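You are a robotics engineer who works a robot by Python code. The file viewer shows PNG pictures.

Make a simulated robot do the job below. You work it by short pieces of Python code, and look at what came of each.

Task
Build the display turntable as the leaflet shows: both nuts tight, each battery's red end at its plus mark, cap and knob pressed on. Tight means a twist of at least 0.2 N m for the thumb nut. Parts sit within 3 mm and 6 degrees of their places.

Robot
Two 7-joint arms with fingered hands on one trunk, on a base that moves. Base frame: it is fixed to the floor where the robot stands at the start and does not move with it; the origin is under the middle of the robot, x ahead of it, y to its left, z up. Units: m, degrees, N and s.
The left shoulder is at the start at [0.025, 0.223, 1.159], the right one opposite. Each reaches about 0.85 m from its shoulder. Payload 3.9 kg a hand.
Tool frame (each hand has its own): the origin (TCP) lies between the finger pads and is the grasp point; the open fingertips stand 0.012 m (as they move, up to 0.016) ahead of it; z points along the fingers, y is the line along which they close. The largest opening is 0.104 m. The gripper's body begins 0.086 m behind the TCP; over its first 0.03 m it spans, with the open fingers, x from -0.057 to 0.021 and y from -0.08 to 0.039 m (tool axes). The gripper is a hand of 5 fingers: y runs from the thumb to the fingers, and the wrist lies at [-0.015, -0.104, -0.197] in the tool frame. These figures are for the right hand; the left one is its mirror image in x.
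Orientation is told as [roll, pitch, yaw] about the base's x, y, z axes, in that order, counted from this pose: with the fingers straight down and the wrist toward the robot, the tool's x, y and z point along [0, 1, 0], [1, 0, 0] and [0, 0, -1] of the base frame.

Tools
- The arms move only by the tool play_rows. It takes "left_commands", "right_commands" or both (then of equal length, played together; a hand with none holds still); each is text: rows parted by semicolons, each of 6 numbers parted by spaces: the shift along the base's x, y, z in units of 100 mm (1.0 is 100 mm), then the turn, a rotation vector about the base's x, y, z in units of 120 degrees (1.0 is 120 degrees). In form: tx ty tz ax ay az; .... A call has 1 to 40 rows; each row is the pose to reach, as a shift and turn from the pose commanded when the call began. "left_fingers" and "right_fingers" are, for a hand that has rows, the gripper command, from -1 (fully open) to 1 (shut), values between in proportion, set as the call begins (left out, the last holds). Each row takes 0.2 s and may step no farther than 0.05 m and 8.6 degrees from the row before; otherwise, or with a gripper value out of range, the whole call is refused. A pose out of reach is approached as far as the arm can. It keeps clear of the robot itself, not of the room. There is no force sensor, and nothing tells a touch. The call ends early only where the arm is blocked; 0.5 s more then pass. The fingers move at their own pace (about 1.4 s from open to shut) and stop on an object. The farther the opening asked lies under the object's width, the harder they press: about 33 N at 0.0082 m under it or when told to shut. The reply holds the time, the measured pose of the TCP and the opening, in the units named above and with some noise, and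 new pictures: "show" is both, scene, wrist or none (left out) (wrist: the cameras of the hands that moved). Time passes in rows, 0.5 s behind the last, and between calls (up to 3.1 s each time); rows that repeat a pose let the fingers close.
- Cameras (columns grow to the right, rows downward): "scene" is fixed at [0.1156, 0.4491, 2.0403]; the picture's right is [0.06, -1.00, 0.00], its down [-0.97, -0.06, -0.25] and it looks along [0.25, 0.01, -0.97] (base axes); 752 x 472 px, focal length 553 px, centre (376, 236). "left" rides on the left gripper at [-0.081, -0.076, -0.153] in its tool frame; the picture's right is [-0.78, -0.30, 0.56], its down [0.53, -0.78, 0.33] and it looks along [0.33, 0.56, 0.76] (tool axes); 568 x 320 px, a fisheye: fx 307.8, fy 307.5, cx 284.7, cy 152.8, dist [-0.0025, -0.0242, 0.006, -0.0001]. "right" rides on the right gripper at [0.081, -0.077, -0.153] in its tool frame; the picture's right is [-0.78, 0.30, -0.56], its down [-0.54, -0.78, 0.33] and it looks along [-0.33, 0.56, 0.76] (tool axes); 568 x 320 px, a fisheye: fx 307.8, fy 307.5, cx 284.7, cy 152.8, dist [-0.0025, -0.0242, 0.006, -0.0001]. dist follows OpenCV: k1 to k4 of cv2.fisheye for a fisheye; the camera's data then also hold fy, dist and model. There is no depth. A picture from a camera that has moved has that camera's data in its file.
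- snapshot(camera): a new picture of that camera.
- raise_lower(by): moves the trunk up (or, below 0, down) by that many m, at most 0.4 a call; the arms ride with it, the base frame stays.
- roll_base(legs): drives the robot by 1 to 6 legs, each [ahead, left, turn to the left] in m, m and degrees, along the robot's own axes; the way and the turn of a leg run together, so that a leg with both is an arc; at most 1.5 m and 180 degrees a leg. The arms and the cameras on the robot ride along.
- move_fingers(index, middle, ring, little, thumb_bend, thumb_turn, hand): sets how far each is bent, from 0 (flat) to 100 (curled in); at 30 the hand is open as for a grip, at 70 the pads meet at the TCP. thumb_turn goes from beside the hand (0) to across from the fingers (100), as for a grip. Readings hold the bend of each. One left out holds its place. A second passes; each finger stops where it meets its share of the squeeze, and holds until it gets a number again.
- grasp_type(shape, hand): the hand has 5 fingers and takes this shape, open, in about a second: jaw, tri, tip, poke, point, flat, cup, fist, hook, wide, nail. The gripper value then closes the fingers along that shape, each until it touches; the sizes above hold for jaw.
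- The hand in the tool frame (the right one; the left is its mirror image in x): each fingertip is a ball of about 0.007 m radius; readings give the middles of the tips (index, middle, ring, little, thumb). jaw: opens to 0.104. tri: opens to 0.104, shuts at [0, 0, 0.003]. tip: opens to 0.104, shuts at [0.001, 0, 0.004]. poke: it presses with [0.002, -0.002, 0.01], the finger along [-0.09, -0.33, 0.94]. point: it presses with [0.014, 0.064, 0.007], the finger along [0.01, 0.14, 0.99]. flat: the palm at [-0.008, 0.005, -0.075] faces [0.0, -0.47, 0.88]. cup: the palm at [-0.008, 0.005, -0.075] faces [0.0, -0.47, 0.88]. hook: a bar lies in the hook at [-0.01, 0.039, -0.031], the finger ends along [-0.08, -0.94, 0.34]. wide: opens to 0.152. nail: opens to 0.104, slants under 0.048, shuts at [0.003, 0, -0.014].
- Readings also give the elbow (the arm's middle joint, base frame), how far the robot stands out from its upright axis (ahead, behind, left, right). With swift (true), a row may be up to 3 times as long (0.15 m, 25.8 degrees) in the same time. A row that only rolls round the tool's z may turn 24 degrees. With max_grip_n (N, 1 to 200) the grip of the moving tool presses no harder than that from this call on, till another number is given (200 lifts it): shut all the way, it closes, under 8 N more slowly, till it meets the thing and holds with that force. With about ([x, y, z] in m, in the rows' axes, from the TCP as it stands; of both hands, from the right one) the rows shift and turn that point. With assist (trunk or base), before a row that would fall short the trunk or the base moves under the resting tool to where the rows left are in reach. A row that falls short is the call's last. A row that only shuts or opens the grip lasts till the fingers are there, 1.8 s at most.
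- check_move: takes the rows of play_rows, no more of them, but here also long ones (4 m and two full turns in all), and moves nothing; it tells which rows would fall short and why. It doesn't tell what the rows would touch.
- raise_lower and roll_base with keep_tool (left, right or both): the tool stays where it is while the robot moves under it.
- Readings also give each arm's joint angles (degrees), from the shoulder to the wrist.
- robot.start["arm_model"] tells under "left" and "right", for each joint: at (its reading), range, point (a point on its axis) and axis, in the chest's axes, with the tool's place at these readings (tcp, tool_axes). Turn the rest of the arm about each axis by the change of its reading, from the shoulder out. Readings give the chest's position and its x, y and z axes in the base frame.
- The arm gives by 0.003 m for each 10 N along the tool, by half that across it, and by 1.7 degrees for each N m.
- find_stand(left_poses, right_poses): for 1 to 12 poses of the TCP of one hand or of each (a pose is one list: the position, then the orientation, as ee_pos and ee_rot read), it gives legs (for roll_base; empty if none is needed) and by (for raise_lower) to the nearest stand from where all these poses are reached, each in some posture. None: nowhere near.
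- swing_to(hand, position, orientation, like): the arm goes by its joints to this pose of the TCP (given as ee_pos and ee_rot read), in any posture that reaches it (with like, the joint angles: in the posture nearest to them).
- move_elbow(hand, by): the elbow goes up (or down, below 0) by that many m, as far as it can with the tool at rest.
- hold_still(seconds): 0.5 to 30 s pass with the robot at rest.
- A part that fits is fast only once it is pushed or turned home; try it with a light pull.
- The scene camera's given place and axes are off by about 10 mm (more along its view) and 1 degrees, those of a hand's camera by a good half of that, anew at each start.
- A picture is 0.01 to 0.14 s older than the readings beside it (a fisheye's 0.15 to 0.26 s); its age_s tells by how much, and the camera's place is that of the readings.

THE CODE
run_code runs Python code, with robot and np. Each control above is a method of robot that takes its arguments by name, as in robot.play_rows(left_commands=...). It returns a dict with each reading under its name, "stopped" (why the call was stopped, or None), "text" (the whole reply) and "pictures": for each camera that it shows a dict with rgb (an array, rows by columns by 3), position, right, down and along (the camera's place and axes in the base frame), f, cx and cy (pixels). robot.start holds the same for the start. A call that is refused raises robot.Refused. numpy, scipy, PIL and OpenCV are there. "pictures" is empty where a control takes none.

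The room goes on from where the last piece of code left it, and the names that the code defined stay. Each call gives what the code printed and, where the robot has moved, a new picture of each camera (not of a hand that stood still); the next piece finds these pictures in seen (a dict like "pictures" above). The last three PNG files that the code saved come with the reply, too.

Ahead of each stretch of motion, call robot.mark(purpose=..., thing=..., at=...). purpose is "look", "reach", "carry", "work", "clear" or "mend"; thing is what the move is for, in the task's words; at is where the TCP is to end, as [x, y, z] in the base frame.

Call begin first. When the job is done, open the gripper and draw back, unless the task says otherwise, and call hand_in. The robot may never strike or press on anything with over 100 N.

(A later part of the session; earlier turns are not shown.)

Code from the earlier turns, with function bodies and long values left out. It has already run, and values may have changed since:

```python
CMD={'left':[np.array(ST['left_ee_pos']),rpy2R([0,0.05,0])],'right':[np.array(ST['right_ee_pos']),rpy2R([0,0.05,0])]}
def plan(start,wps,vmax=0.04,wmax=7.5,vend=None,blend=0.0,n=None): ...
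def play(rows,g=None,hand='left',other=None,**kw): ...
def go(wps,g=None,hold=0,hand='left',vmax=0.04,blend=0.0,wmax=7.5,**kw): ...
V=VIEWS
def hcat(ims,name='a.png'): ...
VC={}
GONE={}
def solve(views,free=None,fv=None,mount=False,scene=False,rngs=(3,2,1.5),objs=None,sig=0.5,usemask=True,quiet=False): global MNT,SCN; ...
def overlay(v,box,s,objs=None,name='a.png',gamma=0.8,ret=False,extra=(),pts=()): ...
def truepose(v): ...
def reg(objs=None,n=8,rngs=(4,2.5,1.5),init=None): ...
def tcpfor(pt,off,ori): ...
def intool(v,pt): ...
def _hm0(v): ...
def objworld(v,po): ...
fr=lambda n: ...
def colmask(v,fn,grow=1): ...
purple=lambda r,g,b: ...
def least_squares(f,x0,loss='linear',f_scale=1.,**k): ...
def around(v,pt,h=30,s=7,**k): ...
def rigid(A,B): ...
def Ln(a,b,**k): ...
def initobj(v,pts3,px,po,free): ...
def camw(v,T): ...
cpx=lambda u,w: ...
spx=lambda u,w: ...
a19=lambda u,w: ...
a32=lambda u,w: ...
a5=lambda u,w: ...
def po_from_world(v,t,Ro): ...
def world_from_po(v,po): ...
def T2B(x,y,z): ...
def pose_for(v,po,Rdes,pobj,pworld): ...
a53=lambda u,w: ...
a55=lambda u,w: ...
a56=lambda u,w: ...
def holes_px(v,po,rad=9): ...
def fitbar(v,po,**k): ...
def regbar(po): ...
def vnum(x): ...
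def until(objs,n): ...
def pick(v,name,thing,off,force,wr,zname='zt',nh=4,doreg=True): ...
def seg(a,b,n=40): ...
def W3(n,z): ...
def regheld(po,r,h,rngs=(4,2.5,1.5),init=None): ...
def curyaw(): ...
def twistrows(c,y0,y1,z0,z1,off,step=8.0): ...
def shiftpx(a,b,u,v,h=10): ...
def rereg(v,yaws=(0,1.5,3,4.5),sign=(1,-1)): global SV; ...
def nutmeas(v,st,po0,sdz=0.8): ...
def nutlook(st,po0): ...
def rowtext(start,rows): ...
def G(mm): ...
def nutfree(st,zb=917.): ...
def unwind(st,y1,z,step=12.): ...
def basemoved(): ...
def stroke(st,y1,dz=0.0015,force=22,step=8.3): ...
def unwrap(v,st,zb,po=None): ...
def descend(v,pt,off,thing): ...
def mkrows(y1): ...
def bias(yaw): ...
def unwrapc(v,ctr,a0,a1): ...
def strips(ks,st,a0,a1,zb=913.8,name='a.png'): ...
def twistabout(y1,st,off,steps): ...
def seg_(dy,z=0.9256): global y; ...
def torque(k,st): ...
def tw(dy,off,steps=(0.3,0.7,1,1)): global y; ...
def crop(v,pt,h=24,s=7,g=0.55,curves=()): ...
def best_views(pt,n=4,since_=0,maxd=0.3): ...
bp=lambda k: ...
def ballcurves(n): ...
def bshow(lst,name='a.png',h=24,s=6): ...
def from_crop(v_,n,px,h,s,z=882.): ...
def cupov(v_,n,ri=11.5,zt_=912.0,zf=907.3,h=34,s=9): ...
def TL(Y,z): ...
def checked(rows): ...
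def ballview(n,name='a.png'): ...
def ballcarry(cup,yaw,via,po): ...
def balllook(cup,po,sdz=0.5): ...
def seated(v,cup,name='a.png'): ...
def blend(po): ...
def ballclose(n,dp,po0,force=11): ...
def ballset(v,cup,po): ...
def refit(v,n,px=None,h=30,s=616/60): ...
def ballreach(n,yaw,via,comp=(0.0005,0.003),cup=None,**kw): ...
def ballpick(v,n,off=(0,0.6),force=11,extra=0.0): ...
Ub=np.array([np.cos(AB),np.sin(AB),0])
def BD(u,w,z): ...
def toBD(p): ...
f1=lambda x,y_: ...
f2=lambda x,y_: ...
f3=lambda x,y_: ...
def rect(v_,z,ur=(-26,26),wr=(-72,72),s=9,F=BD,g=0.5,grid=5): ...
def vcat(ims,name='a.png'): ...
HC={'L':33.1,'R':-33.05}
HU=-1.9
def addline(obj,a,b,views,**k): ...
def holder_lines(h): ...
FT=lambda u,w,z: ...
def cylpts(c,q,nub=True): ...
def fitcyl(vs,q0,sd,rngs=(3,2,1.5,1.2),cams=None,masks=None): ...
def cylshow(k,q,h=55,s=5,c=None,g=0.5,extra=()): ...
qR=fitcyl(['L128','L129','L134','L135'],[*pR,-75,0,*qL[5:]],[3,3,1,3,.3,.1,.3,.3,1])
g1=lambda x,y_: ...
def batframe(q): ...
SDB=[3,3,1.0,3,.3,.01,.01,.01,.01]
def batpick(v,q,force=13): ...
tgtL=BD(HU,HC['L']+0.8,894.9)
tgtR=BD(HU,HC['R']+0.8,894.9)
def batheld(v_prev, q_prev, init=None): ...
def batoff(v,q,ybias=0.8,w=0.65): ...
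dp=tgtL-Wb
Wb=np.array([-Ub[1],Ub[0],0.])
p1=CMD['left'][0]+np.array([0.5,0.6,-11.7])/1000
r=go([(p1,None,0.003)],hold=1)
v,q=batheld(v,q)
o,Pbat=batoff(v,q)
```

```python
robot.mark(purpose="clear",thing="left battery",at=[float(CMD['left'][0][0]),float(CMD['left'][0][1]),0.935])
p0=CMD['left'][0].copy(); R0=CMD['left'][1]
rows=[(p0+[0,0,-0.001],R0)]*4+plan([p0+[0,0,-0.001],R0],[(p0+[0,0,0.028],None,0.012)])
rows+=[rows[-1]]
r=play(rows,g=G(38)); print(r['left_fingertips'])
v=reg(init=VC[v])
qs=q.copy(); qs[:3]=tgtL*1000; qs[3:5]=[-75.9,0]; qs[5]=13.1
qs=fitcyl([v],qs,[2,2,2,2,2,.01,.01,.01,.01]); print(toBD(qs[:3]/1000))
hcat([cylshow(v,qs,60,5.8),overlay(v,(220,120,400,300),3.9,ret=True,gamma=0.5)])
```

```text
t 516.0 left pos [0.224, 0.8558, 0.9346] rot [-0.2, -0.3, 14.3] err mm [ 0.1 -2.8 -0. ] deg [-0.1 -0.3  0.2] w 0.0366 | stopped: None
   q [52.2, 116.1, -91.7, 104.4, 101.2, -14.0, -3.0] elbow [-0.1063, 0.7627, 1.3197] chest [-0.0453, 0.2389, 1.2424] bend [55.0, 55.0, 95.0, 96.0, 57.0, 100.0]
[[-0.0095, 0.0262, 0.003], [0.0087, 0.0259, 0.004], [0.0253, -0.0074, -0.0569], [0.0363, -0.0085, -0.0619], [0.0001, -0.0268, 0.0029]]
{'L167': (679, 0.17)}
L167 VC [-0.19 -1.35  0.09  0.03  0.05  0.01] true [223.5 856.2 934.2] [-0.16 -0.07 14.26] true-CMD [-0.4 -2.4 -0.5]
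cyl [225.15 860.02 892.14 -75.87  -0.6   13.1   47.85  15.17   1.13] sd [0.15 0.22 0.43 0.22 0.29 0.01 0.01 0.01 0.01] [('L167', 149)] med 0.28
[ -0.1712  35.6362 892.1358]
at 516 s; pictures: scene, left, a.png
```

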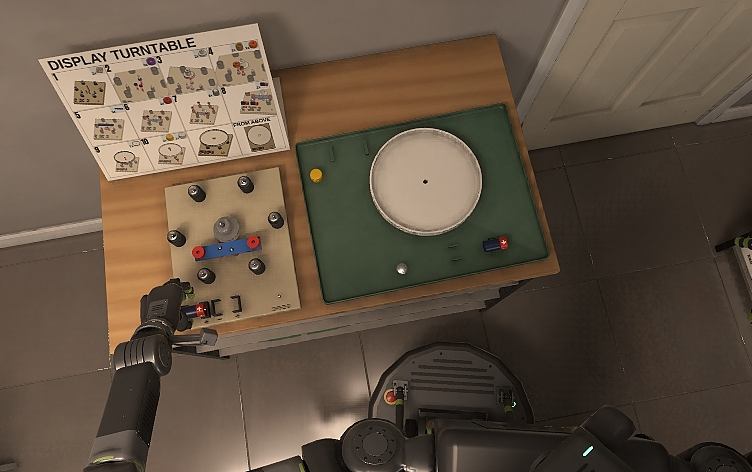

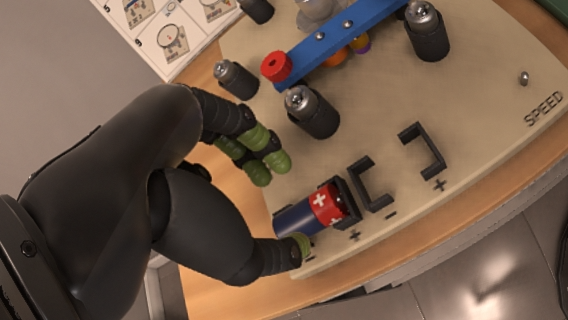

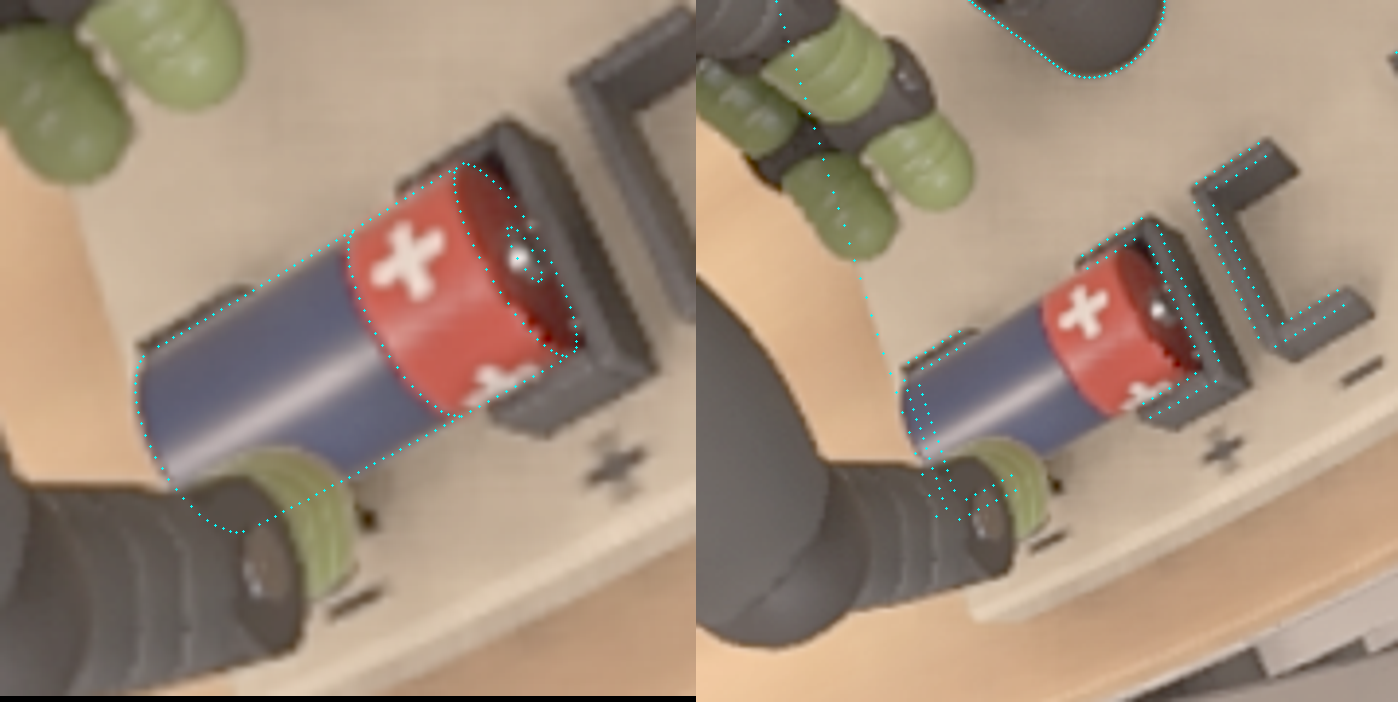

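```python
print(qR)
V_batL=v
hovR=np.array([qR[0]/1000,qR[1]/1000+0.003,0.91])
robot.mark(purpose="reach",thing="right battery",at=[float(qR[0]/1000),float(qR[1]/1000),0.881])
rows=checked(plan(CMD['left'],[((0.262,0.74,0.945),14.1),((0.325,0.54,0.945),14.4),(hovR+[-0.004,0.015,0.018],14.7),(hovR,14.7,0.015)],vmax=0.047)); rows+=[rows[-1]]
r=play(rows,g=G(40))
v=reg(); q=fitcyl([v],qR,SDB); print('in tool',intool(v,q[:3]/1000).round(2))
hcat([cylshow(v,q,70,5)])
```

```text
[408.1916 228.915  875.5279 -75.2569   0.1005  13.1141  47.7548  15.1483
   1.3208]
t 520.5 left pos [0.4069, 0.2294, 0.9111] rot [0.0, -0.2, 14.8] err mm [-1.3 -2.5  1.1] deg [ 0.1 -0.2  0.1] w 0.0383 | stopped: None
   q [68.6, 13.9, -91.6, 105.6, 32.0, -99.5, 104.2] elbow [0.2963, 0.5211, 1.1195] chest [-0.0421, 0.2368, 1.2404] bend [54.0, 54.0, 95.0, 96.0, 56.0, 100.0]
{'L168': (135, 0.11)}
L168 VC [ 0.46 -2.89 -1.04 -0.08  0.03 -0.19] true [408.9 226.4 908.8] [ 0.01  0.08 14.64] true-CMD [ 0.7 -5.5 -1.2]
cyl [408.61 229.03 875.26 -75.65  -0.18  13.12  47.75  15.15   1.32] sd [0.17 0.23 0.44 0.23 0.22 0.01 0.01 0.01 0.01] [('L168', 145)] med 0.18
in tool [ 2.57  0.47 33.58]
at 521 s; pictures: scene, left, a.png
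```

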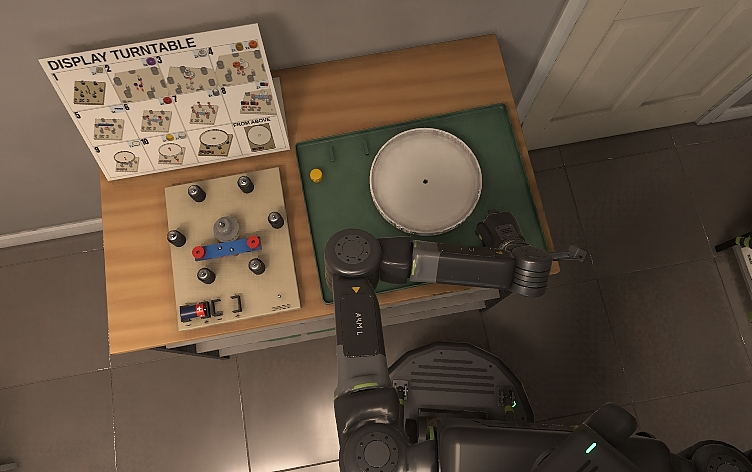

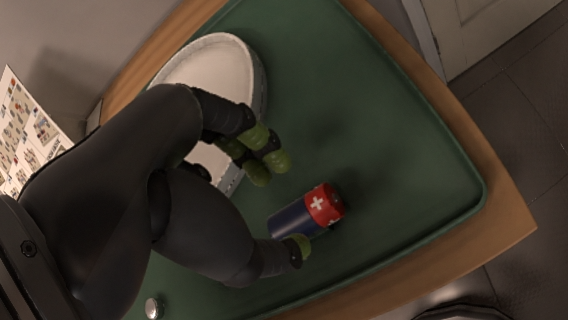

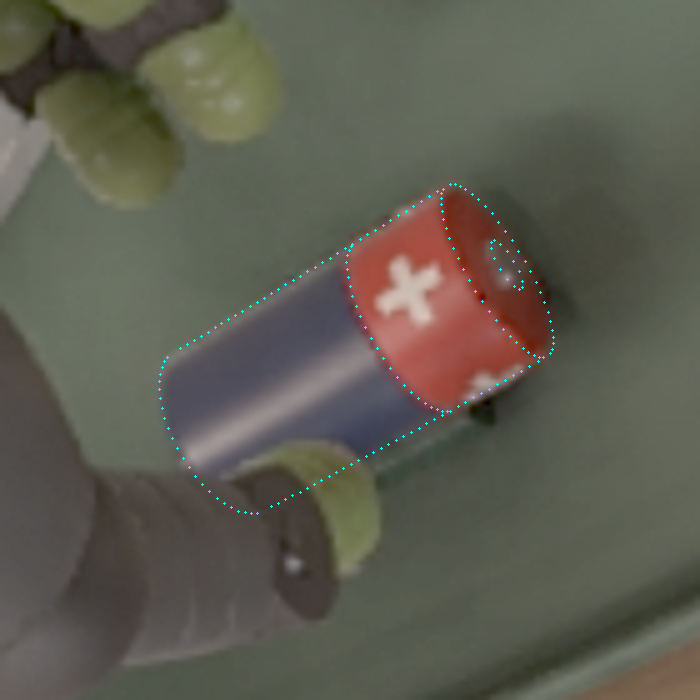

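```python
v,q=batpick(v,q,13)
```

```text
shift [-0.0001  0.002  -0.0295]
t 521.8 left pos [0.4091, 0.2322, 0.8831] rot [0.1, -0.2, 14.9] err mm [ 1.  -1.4  2.6] deg [ 0.1 -0.2  0.2] w 0.0383 | stopped: None
   q [65.9, 14.4, -93.4, 103.7, 28.9, -96.6, 104.5] elbow [0.2894, 0.526, 1.1036] chest [-0.0421, 0.2368, 1.2404] bend [54.0, 54.0, 95.0, 96.0, 56.0, 100.0]
{'L169': (95, 0.12)}
L169 VC [ 0.37 -0.59  0.34  0.03 -0.08 -0.05] true [408.4 230.3 881.5] [ 0.01  0.02 14.8 ] true-CMD [ 0.3 -3.3  1. ]
cyl [408.13 227.69 875.66 -75.16  -0.27  13.12  47.75  15.15   1.32] sd [0.15 0.19 0.33 0.21 0.21 0.01 0.01 0.01 0.01] [('L169', 135)] med 0.15
in tool [-2.47 -0.92  5.85]
[ 0.     -2.5602 -1.0803]
t 523.1 left pos [0.4096, 0.2308, 0.8826] rot [0.0, -0.2, 14.8] err mm [ 1.5 -0.3  3.2] deg [ 0.1 -0.2  0.1] w 0.0249 | stopped: None
   q [65.8, 13.8, -93.4, 103.2, 28.8, -96.7, 104.5] elbow [0.2892, 0.518, 1.1079] chest [-0.0422, 0.2369, 1.2404] bend [61.0, 61.0, 97.0, 98.0, 61.0, 100.0]
[[-0.0095, 0.0187, 0.0043], [0.0087, 0.0199, 0.0044], [0.0251, -0.0067, -0.0596], [0.0359, -0.008, -0.0646], [-0.0004, -0.0173, 0.0012]]
{'L170': (145, 0.11)}
L170 VC [-0.2  -0.35 -1.52 -0.17  0.12 -0.01] true [408.3 228.2 880.8] [-0.06  0.14 14.81] true-CMD [ 0.2 -2.9  1.4]
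cyl [410.4  229.01 875.58 -73.93   0.85  13.12  47.75  15.15   1.32] sd [0.18 0.2  0.35 0.26 0.3  0.01 0.01 0.01 0.01] [('L170', 115)] med 0.25
in tool [0.29 2.22 5.22]
at 523 s; pictures: scene, left, c.png, a.png
```

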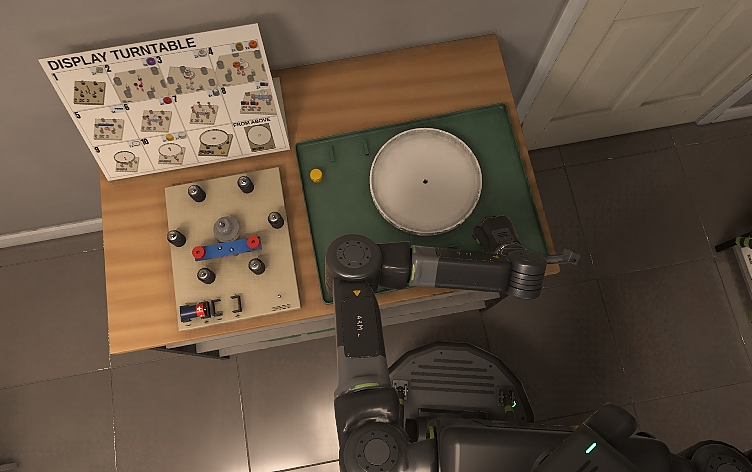

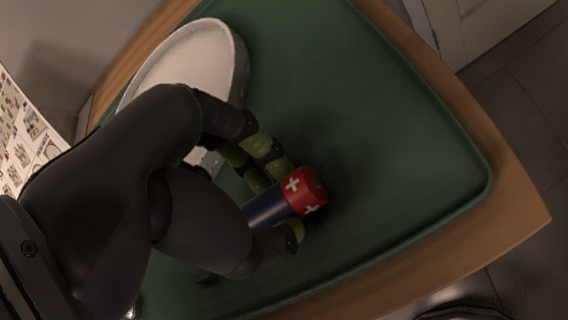

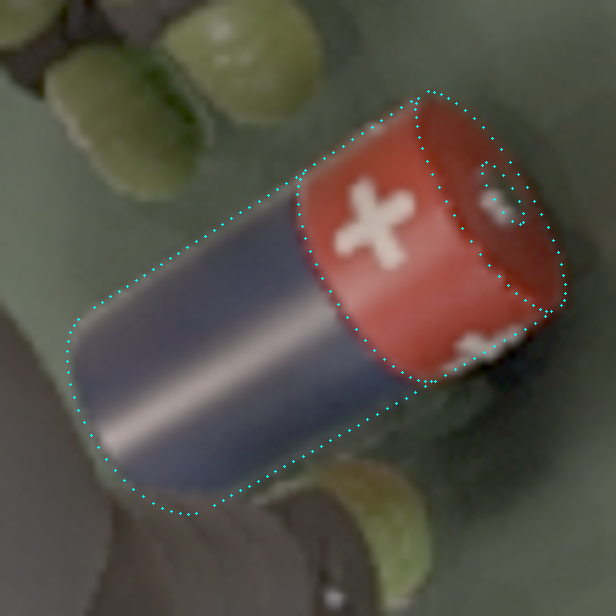

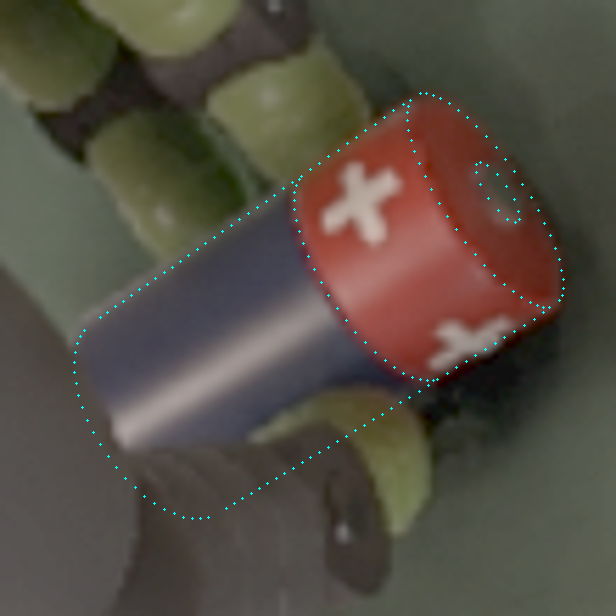

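```python
robot.mark(purpose="carry",thing="right battery",at=[float(tgtR[0]),float(tgtR[1]),0.907])
p0=CMD['left'][0].copy()
r=go([(p0+[0,0,0.012],None,0.006),(p0+[0,0.002,0.034],None,0.015),((0.392,0.29,0.922),None,0.03)],hold=0)
print(r['left_fingertips'])
GONE['batR']=len(V)
v,q=batheld(v,q,init=np.zeros(6)); o,Pbat=batoff(v,q)
cylshow(v,q,55,5.6).save('a.png')
```

```text
t 525.1 left pos [0.3908, 0.2887, 0.9232] rot [0.1, -0.2, 14.8] err mm [-1.2 -1.3  1.2] deg [ 0.1 -0.2  0.1] w 0.0199 | stopped: None
   q [69.1, 24.9, -91.3, 117.3, 32.4, -100.2, 104.2] elbow [0.2798, 0.5806, 1.1313] chest [-0.0422, 0.237, 1.2405] bend [62.0, 62.0, 100.0, 100.0, 63.0, 100.0]
[[-0.0093, 0.0178, 0.0036], [0.0091, 0.017, 0.004], [0.0258, -0.0043, -0.0648], [0.0372, -0.0047, -0.0708], [0.0001, -0.0164, 0.0032]]
{'L171': (180, 0.1)}
L171 VC [-0.41 -0.41 -0.81 -0.11  0.05 -0.01] true [390.3 288.8 922.1] [-0.06  0.15 14.74] true-CMD [-1.7 -1.2  0.1]
cyl [392.05 289.63 915.2  -76.21   2.45  13.12  47.75  15.15   1.32] sd [0.21 0.24 0.45 0.28 0.32 0.01 0.01 0.01 0.01] [('L171', 121)] med 0.23
in tool [0.35 1.96 6.85] was [0.29 2.22 5.22]
offset [-0.37  1.27  5.44] board [  22.06 -558.95  916.62] heading -76.2 pitch 2.5
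at 525 s; pictures: scene, left, a.png
```

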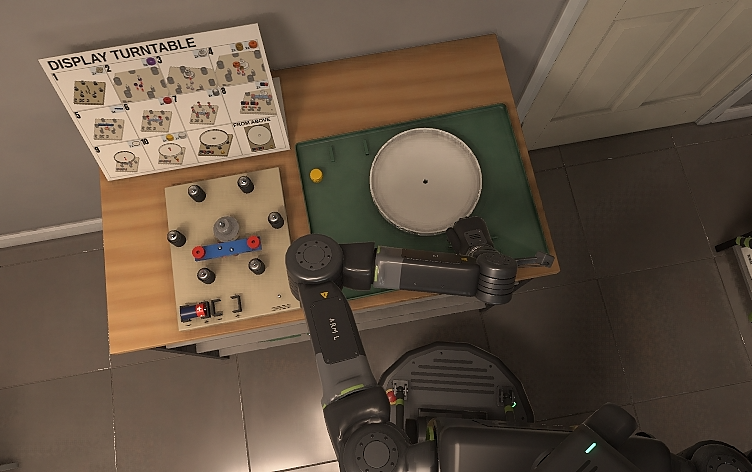

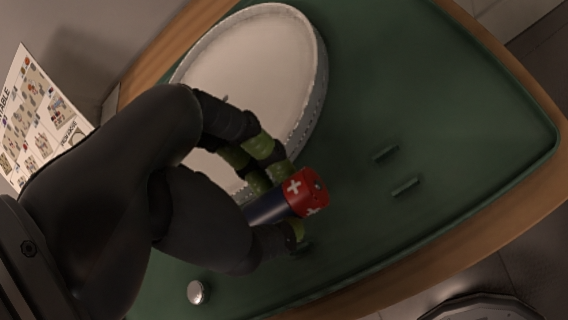

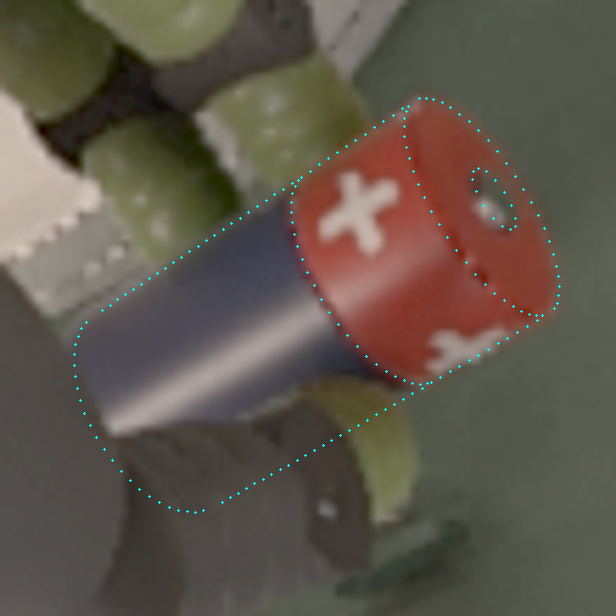

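```python
hov=tcpfor(tgtR,[o[0]/1000,o[1]/1000,0],14.1); hov[2]=0.920; hov[:2]+=[0.0005,0.0005]
rows=checked(plan(CMD['left'],[((0.322,0.54,0.928),14.4),((0.262,0.72,0.93),14.1),(hov+[0.002,-0.012,0.005],14.1,0.035),(hov,14.1,0.01)],vmax=0.046)); rows+=[rows[-1]]
r=play(rows); print(r['left_fingertips'])
v,q=batheld(v,q,init=np.zeros(6)); o,Pbat=batoff(v,q)
hcat([cylshow(v,q,70,5,extra=[]),overlay(v,(220,120,400,300),3.9,ret=True,gamma=0.5)])
print('target',HU,HC['R']+0.8)
```

```text
t 529.3 left pos [0.241, 0.7939, 0.9214] rot [-0.1, -0.2, 14.3] err mm [ 1.8 -0.4  1.4] deg [-0.  -0.2  0.2] w 0.0196 | stopped: None
   q [52.9, 114.0, -92.4, 115.2, 54.1, -17.1, 45.5] elbow [-0.0985, 0.7679, 1.3111] chest [-0.045, 0.2396, 1.2431] bend [62.0, 62.0, 100.0, 100.0, 63.0, 100.0]
[[-0.0093, 0.0178, 0.0036], [0.0076, 0.0176, 0.0039], [0.0258, -0.0043, -0.0648], [0.0372, -0.0047, -0.0708], [-0.0012, -0.0162, 0.0028]]
{'L172': (438, 0.19)}
L172 VC [-0.83  2.13  1.26 -0.07  0.    0.03] true [240.1 795.5 920.5] [-0.21 -0.04 14.34] true-CMD [0.9 1.2 0.5]
cyl [243.11 796.89 912.01 -76.81   2.59  13.11  47.76  15.15   1.32] sd [0.2  0.24 0.43 0.26 0.31 0.01 0.01 0.01 0.01] [('L172', 114)] med 0.35
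in tool [0.61 3.21 8.51] was [0.35 1.96 6.85]
offset [-0.77  1.87  5.78] board [  0.53 -31.35 914.75] heading -76.8 pitch 2.6
target -1.9 -32.25
at 529 s; pictures: scene, left, a.png
```

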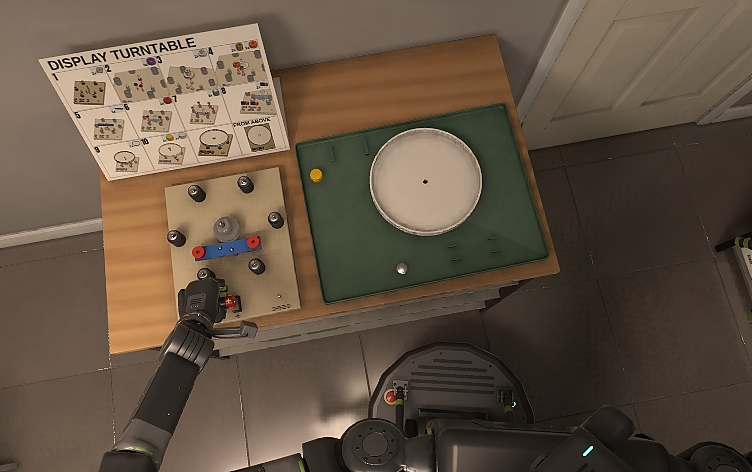

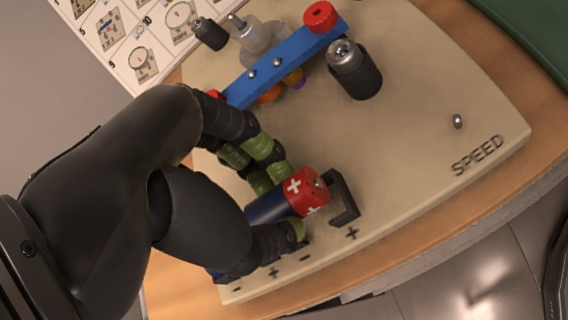

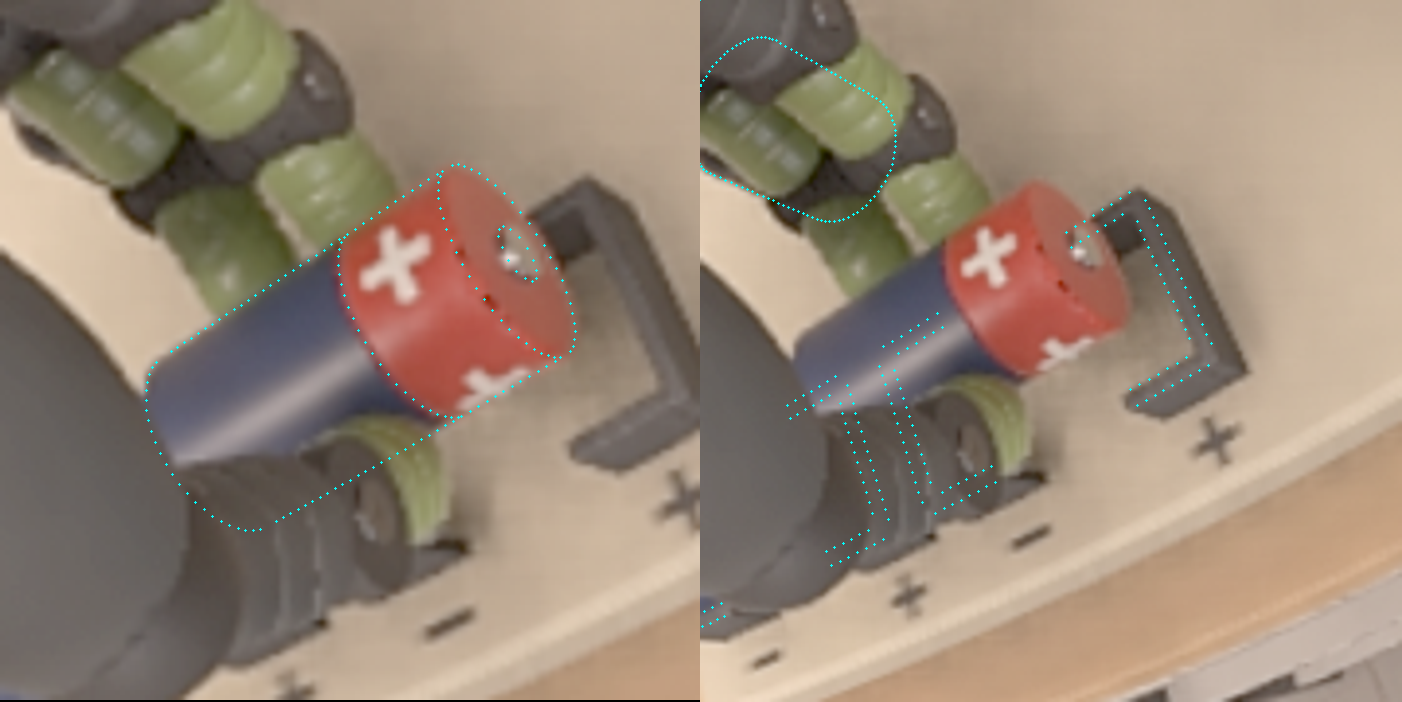

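```python
tR=BD(HU,HC['R']+0.5,894.9)
dp=tR-Pbat; dp[2]=0.9108-Pbat[2]; print(dp*1000)
p1=CMD['left'][0]+dp
r=go([(p1+[0,0,0.002],None,0.003),(p1,None,0.003)],hold=1)
v,q=batheld(v,q); o,Pbat=batoff(v,q)
hcat([cylshow(v,q,70,5,extra=[]),overlay(v,(220,120,400,300),3.9,ret=True,gamma=0.5)]); print((tR-Pbat)*1000)
```

```text
[-2.0632 -1.7589 -3.9522]
t 530.5 left pos [0.2374, 0.792, 0.9173] rot [-0.1, -0.2, 14.3] err mm [ 0.3 -0.5  1.3] deg [-0.  -0.2  0.2] w 0.0196 | stopped: None
   q [54.4, 114.1, -94.4, 115.6, 51.8, -17.0, 47.1] elbow [-0.0979, 0.769, 1.31] chest [-0.045, 0.2396, 1.2431] bend [62.0, 62.0, 100.0, 100.0, 63.0, 100.0]
{'L173': (302, 0.33)}
L173 VC [-0.09 -0.18  0.35 -0.1   0.03 -0.13] true [236.4 792.8 917. ] [-0.15  0.03 14.17] true-CMD [-0.7  0.3  0.9]
cyl [239.18 793.66 909.03 -77.24   2.83  13.11  47.76  15.15   1.32] sd [0.2  0.23 0.42 0.26 0.29 0.01 0.01 0.01 0.01] [('L173', 120)] med 0.29
in tool [0.17 2.87 7.97] was [0.61 3.21 8.51]
offset [-0.98  1.75  5.69] board [ -3.85 -33.28 911.31] heading -77.2 pitch 2.8
[  1.712    1.1856 -16.413 ]
at 531 s; pictures: scene, left, a.png
```

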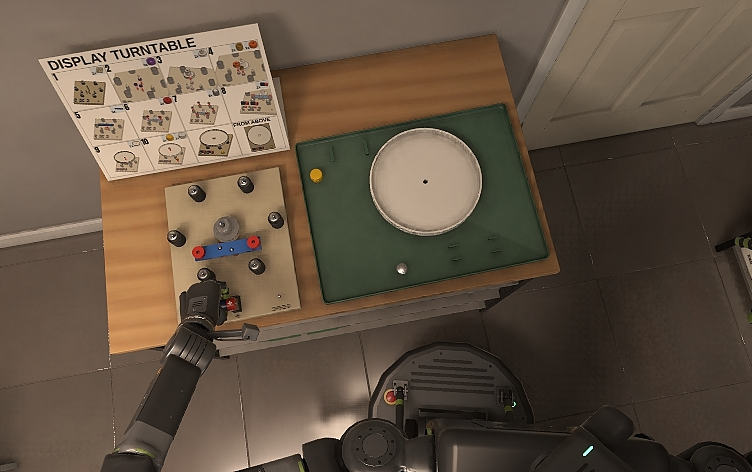

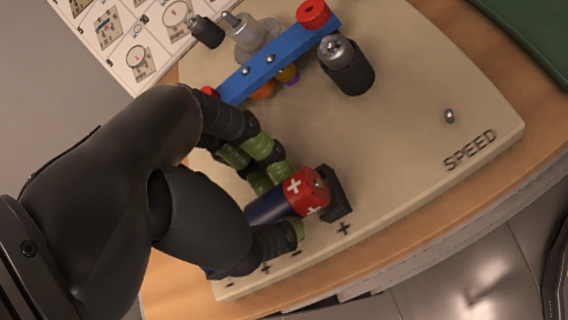

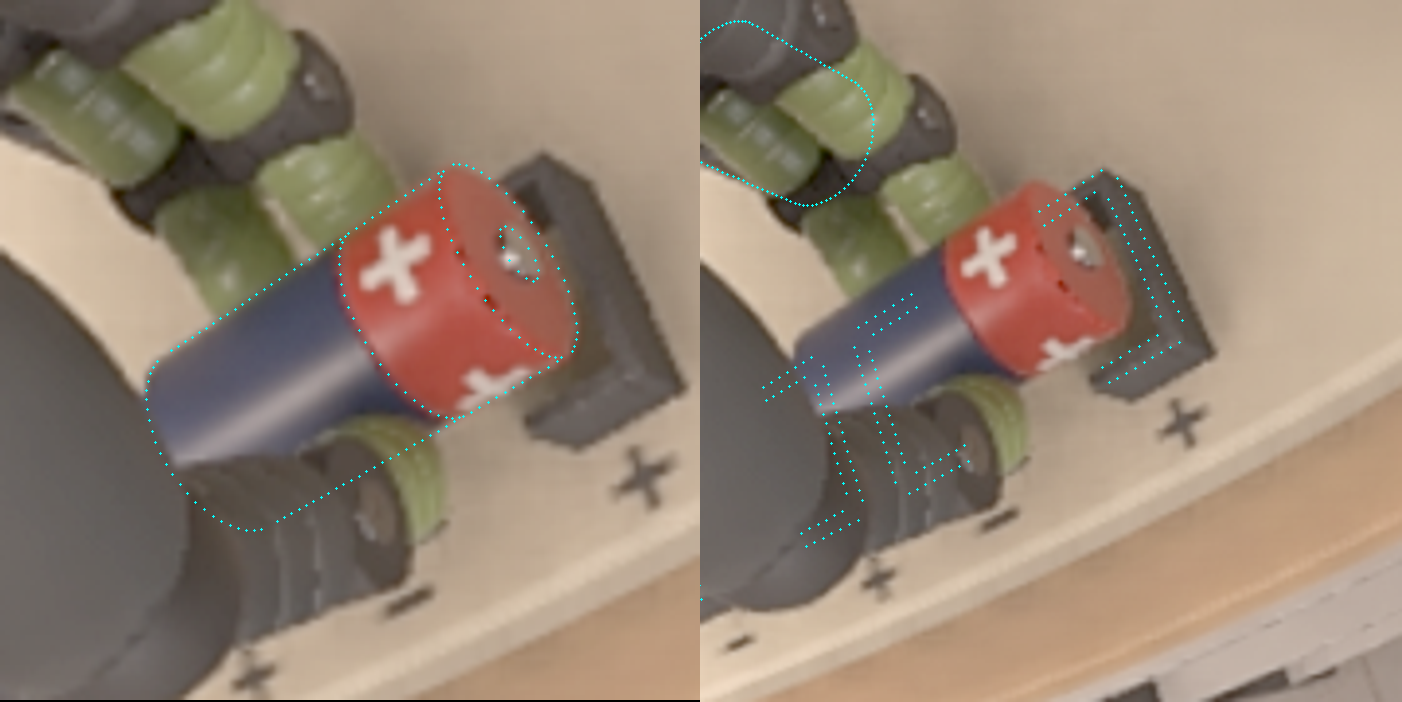

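```python
for init in [np.zeros(6),VC['L172'],np.array([0,0,-1.5,0,0,0.]),np.array([1,-1,0,0,0,0.])]:
    VC[v]=np.array(init,float); solve([v],free=[],rngs=(5,4,3,2.5,1.5,1.5)); p,R=truepose(v); print(VC[v].round(2),(p*1000).round(1))
q=fitcyl([v],q,[2,2,2,3,3,.01,.01,.01,.01]); o,Pbat=batoff(v,q)
overlay(v,(180,0,560,300),3.6,gamma=0.6)
```

```text
{'L173': (407, 0.21)}
[-0.12 -1.25  0.3  -0.12 -0.03  0.05] [236.4 791.7 916.9]
{'L173': (407, 0.21)}
[-0.12 -1.25  0.3  -0.12 -0.03  0.05] [236.4 791.7 916.9]
{'L173': (407, 0.21)}
[-0.12 -1.25  0.3  -0.12 -0.03  0.05] [236.4 791.7 916.9]
{'L173': (407, 0.21)}
[-0.12 -1.25  0.3  -0.12 -0.03  0.05] [236.4 791.7 916.9]
cyl [239.23 792.68 908.83 -77.2    3.08  13.11  47.76  15.15   1.32] sd [0.21 0.23 0.44 0.26 0.29 0.01 0.01 0.01 0.01] [('L173', 119)] med 0.27
offset [-0.98  1.79  5.71] board [ -4.1  -34.32 911.24] heading -77.2 pitch 3.1
at 531 s; pictures: a.png
```

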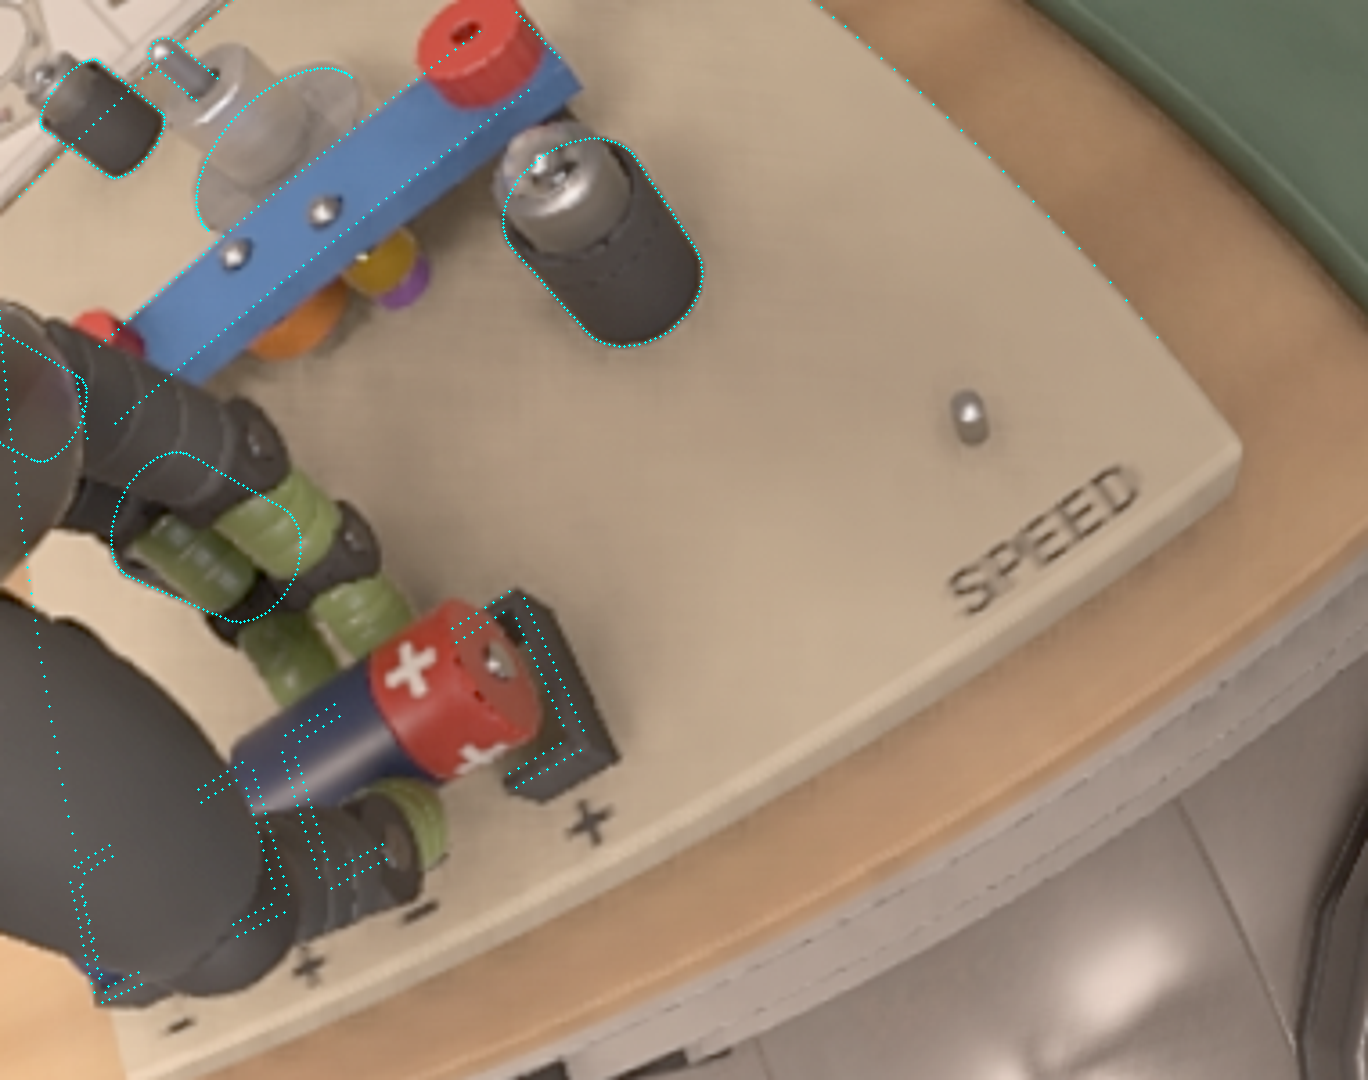

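```python
dp=(tR-Pbat)*0.85; dp[2]=0; print(dp*1000)
p0=CMD['left'][0].copy()
r=go([(p0+dp+[0,0,-0.0015],None,0.002),(p0+dp+[0,0,-0.0085],None,0.003)],hold=1); print(r['left_fingertips'])
v,q=batheld(v,q); solve([v],free=[],rngs=(3,2.5,1.5,1.5)); q=fitcyl([v],q,[2,2,2,3,3,.01,.01,.01,.01]); o,Pbat=batoff(v,q)
hcat([cylshow(v,q,70,5,extra=[]),overlay(v,(220,120,400,300),3.9,ret=True,gamma=0.5)]); print((tR-Pbat)*1000)
```

```text
[1.4486 1.9122 0.    ]
t 532.0 left pos [0.2385, 0.7923, 0.9093] rot [-0.1, -0.3, 14.3] err mm [-0.1 -2.2  1.8] deg [-0.  -0.3  0.2] w 0.0196 | stopped: None
   q [56.0, 113.0, -96.5, 114.8, 49.4, -17.0, 48.8] elbow [-0.0973, 0.771, 1.3021] chest [-0.0452, 0.2394, 1.2431] bend [62.0, 62.0, 100.0, 100.0, 63.0, 100.0]
[[-0.0093, 0.0178, 0.0036], [0.0076, 0.0176, 0.0039], [0.0258, -0.0043, -0.0648], [0.0372, -0.0047, -0.0708], [-0.0012, -0.0162, 0.0028]]
{'L174': (397, 0.23)}
L174 VC [ 0.08  0.67  0.77 -0.15  0.12 -0.03] true [238.  792.8 908.5] [-0.14  0.02 14.33] true-CMD [-0.6 -1.7  0.9]
cyl [240.77 793.82 900.35 -76.99   2.45  13.11  47.76  15.15   1.33] sd [0.21 0.24 0.43 0.26 0.3  0.01 0.01 0.01 0.01] [('L174', 114)] med 0.3
in tool [0.34 2.98 8.14] was [0.24 2.96 8.12]
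{'L174': (398, 0.23)}
cyl [240.72 793.76 900.47 -76.88   2.35  13.1   47.76  15.15   1.33] sd [0.21 0.25 0.44 0.26 0.3  0.01 0.01 0.01 0.01] [('L174', 116)] med 0.32
offset [-0.88  1.77  5.69] board [ -2.36 -33.6  902.82] heading -76.9 pitch 2.3
[ 0.1928  1.1283 -7.9197]
at 532 s; pictures: scene, left, a.png
```

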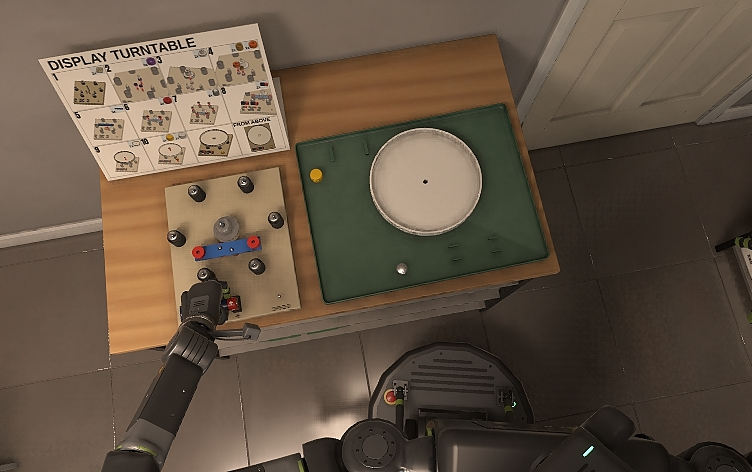

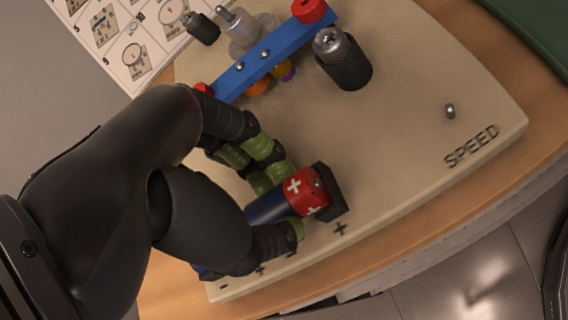

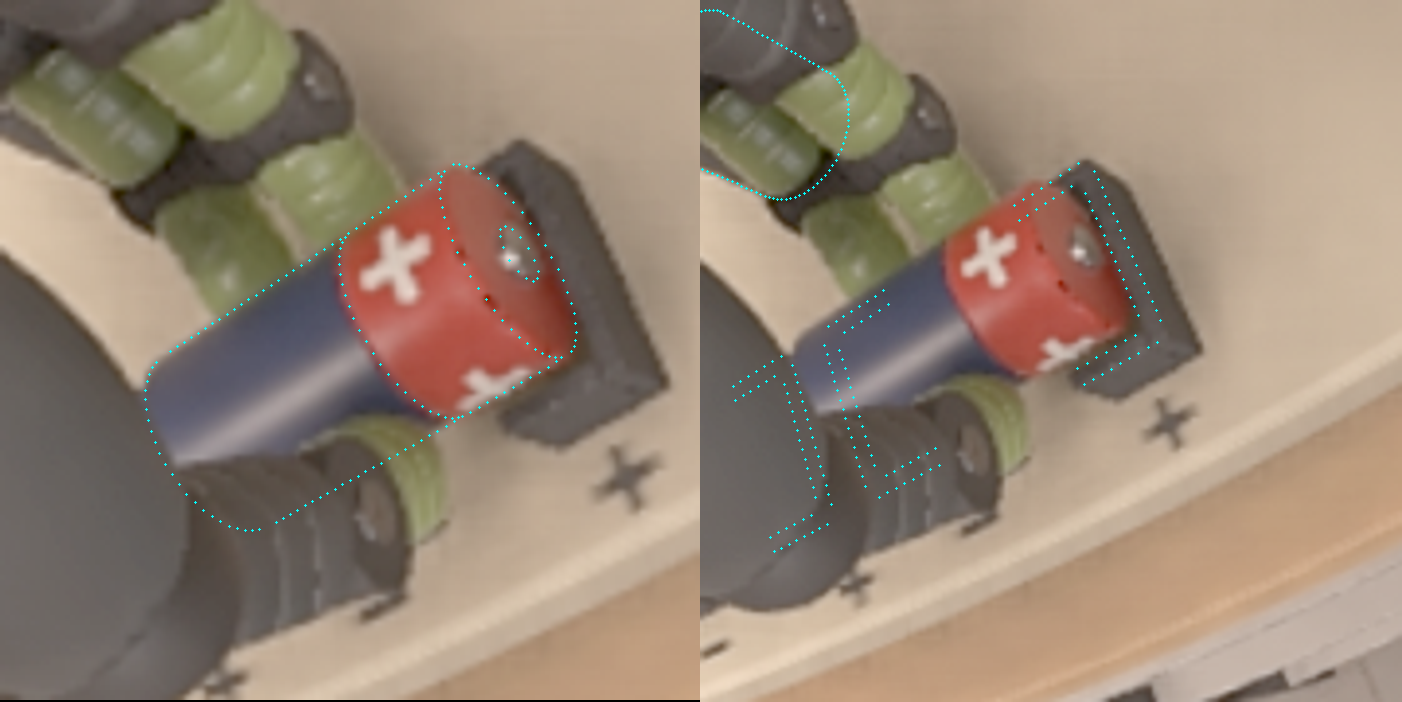

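```python
robot.mark(purpose="clear",thing="right battery",at=[float(CMD['left'][0][0]),float(CMD['left'][0][1]),0.935])
p0=CMD['left'][0].copy(); R0=CMD['left'][1]; pa=p0+[0,0.0005,-0.0015]
rows=[(pa,R0)]*4+plan([pa,R0],[(p0+[0,0,0.028],None,0.012)])
rows+=[rows[-1]]
r=play(rows,g=G(38)); print(r['left_fingertips'])
v=reg(init=VC[v],rngs=(5,4,3,2.5,1.5))
qs=q.copy(); qs[:3]=tgtR*1000; qs[3:5]=[-75.9,0]; qs[5]=13.1
qs=fitcyl([v],qs,[2,2,2,2,2,.01,.01,.01,.01]); print(toBD(qs[:3]/1000))
hcat([cylshow(v,qs,60,5.8),overlay(v,(220,120,400,300),3.9,ret=True,gamma=0.5)])
```

```text
t 534.0 left pos [0.2382, 0.7932, 0.9358] rot [-0.1, -0.2, 14.3] err mm [-0.4 -1.3  0.3] deg [-0.  -0.2  0.2] w 0.038 | stopped: None
   q [49.6, 116.0, -88.4, 116.7, 57.9, -17.1, 43.2] elbow [-0.0973, 0.7637, 1.3252] chest [-0.045, 0.2395, 1.2431] bend [55.0, 55.0, 95.0, 96.0, 55.0, 100.0]
[[-0.009, 0.0264, 0.0042], [0.0082, 0.0269, 0.0045], [0.0249, -0.0069, -0.0562], [0.0362, -0.0073, -0.0617], [-0.0015, -0.0269, 0.0038]]
{'L175': (487, 0.21)}
L175 VC [ 0.38  0.01  0.81 -0.14  0.08  0.05] true [238.1 792.9 934.6] [-0.06  0.01 14.32] true-CMD [-0.5 -1.5 -0.9]
cyl [239.71 794.42 893.49 -75.79  -1.24  13.1   47.76  15.15   1.33] sd [0.16 0.23 0.46 0.24 0.32 0.01 0.01 0.01 0.01] [('L175', 141)] med 0.34
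[ -2.036  -31.5326 893.4915]
at 534 s; pictures: scene, left, a.png
```

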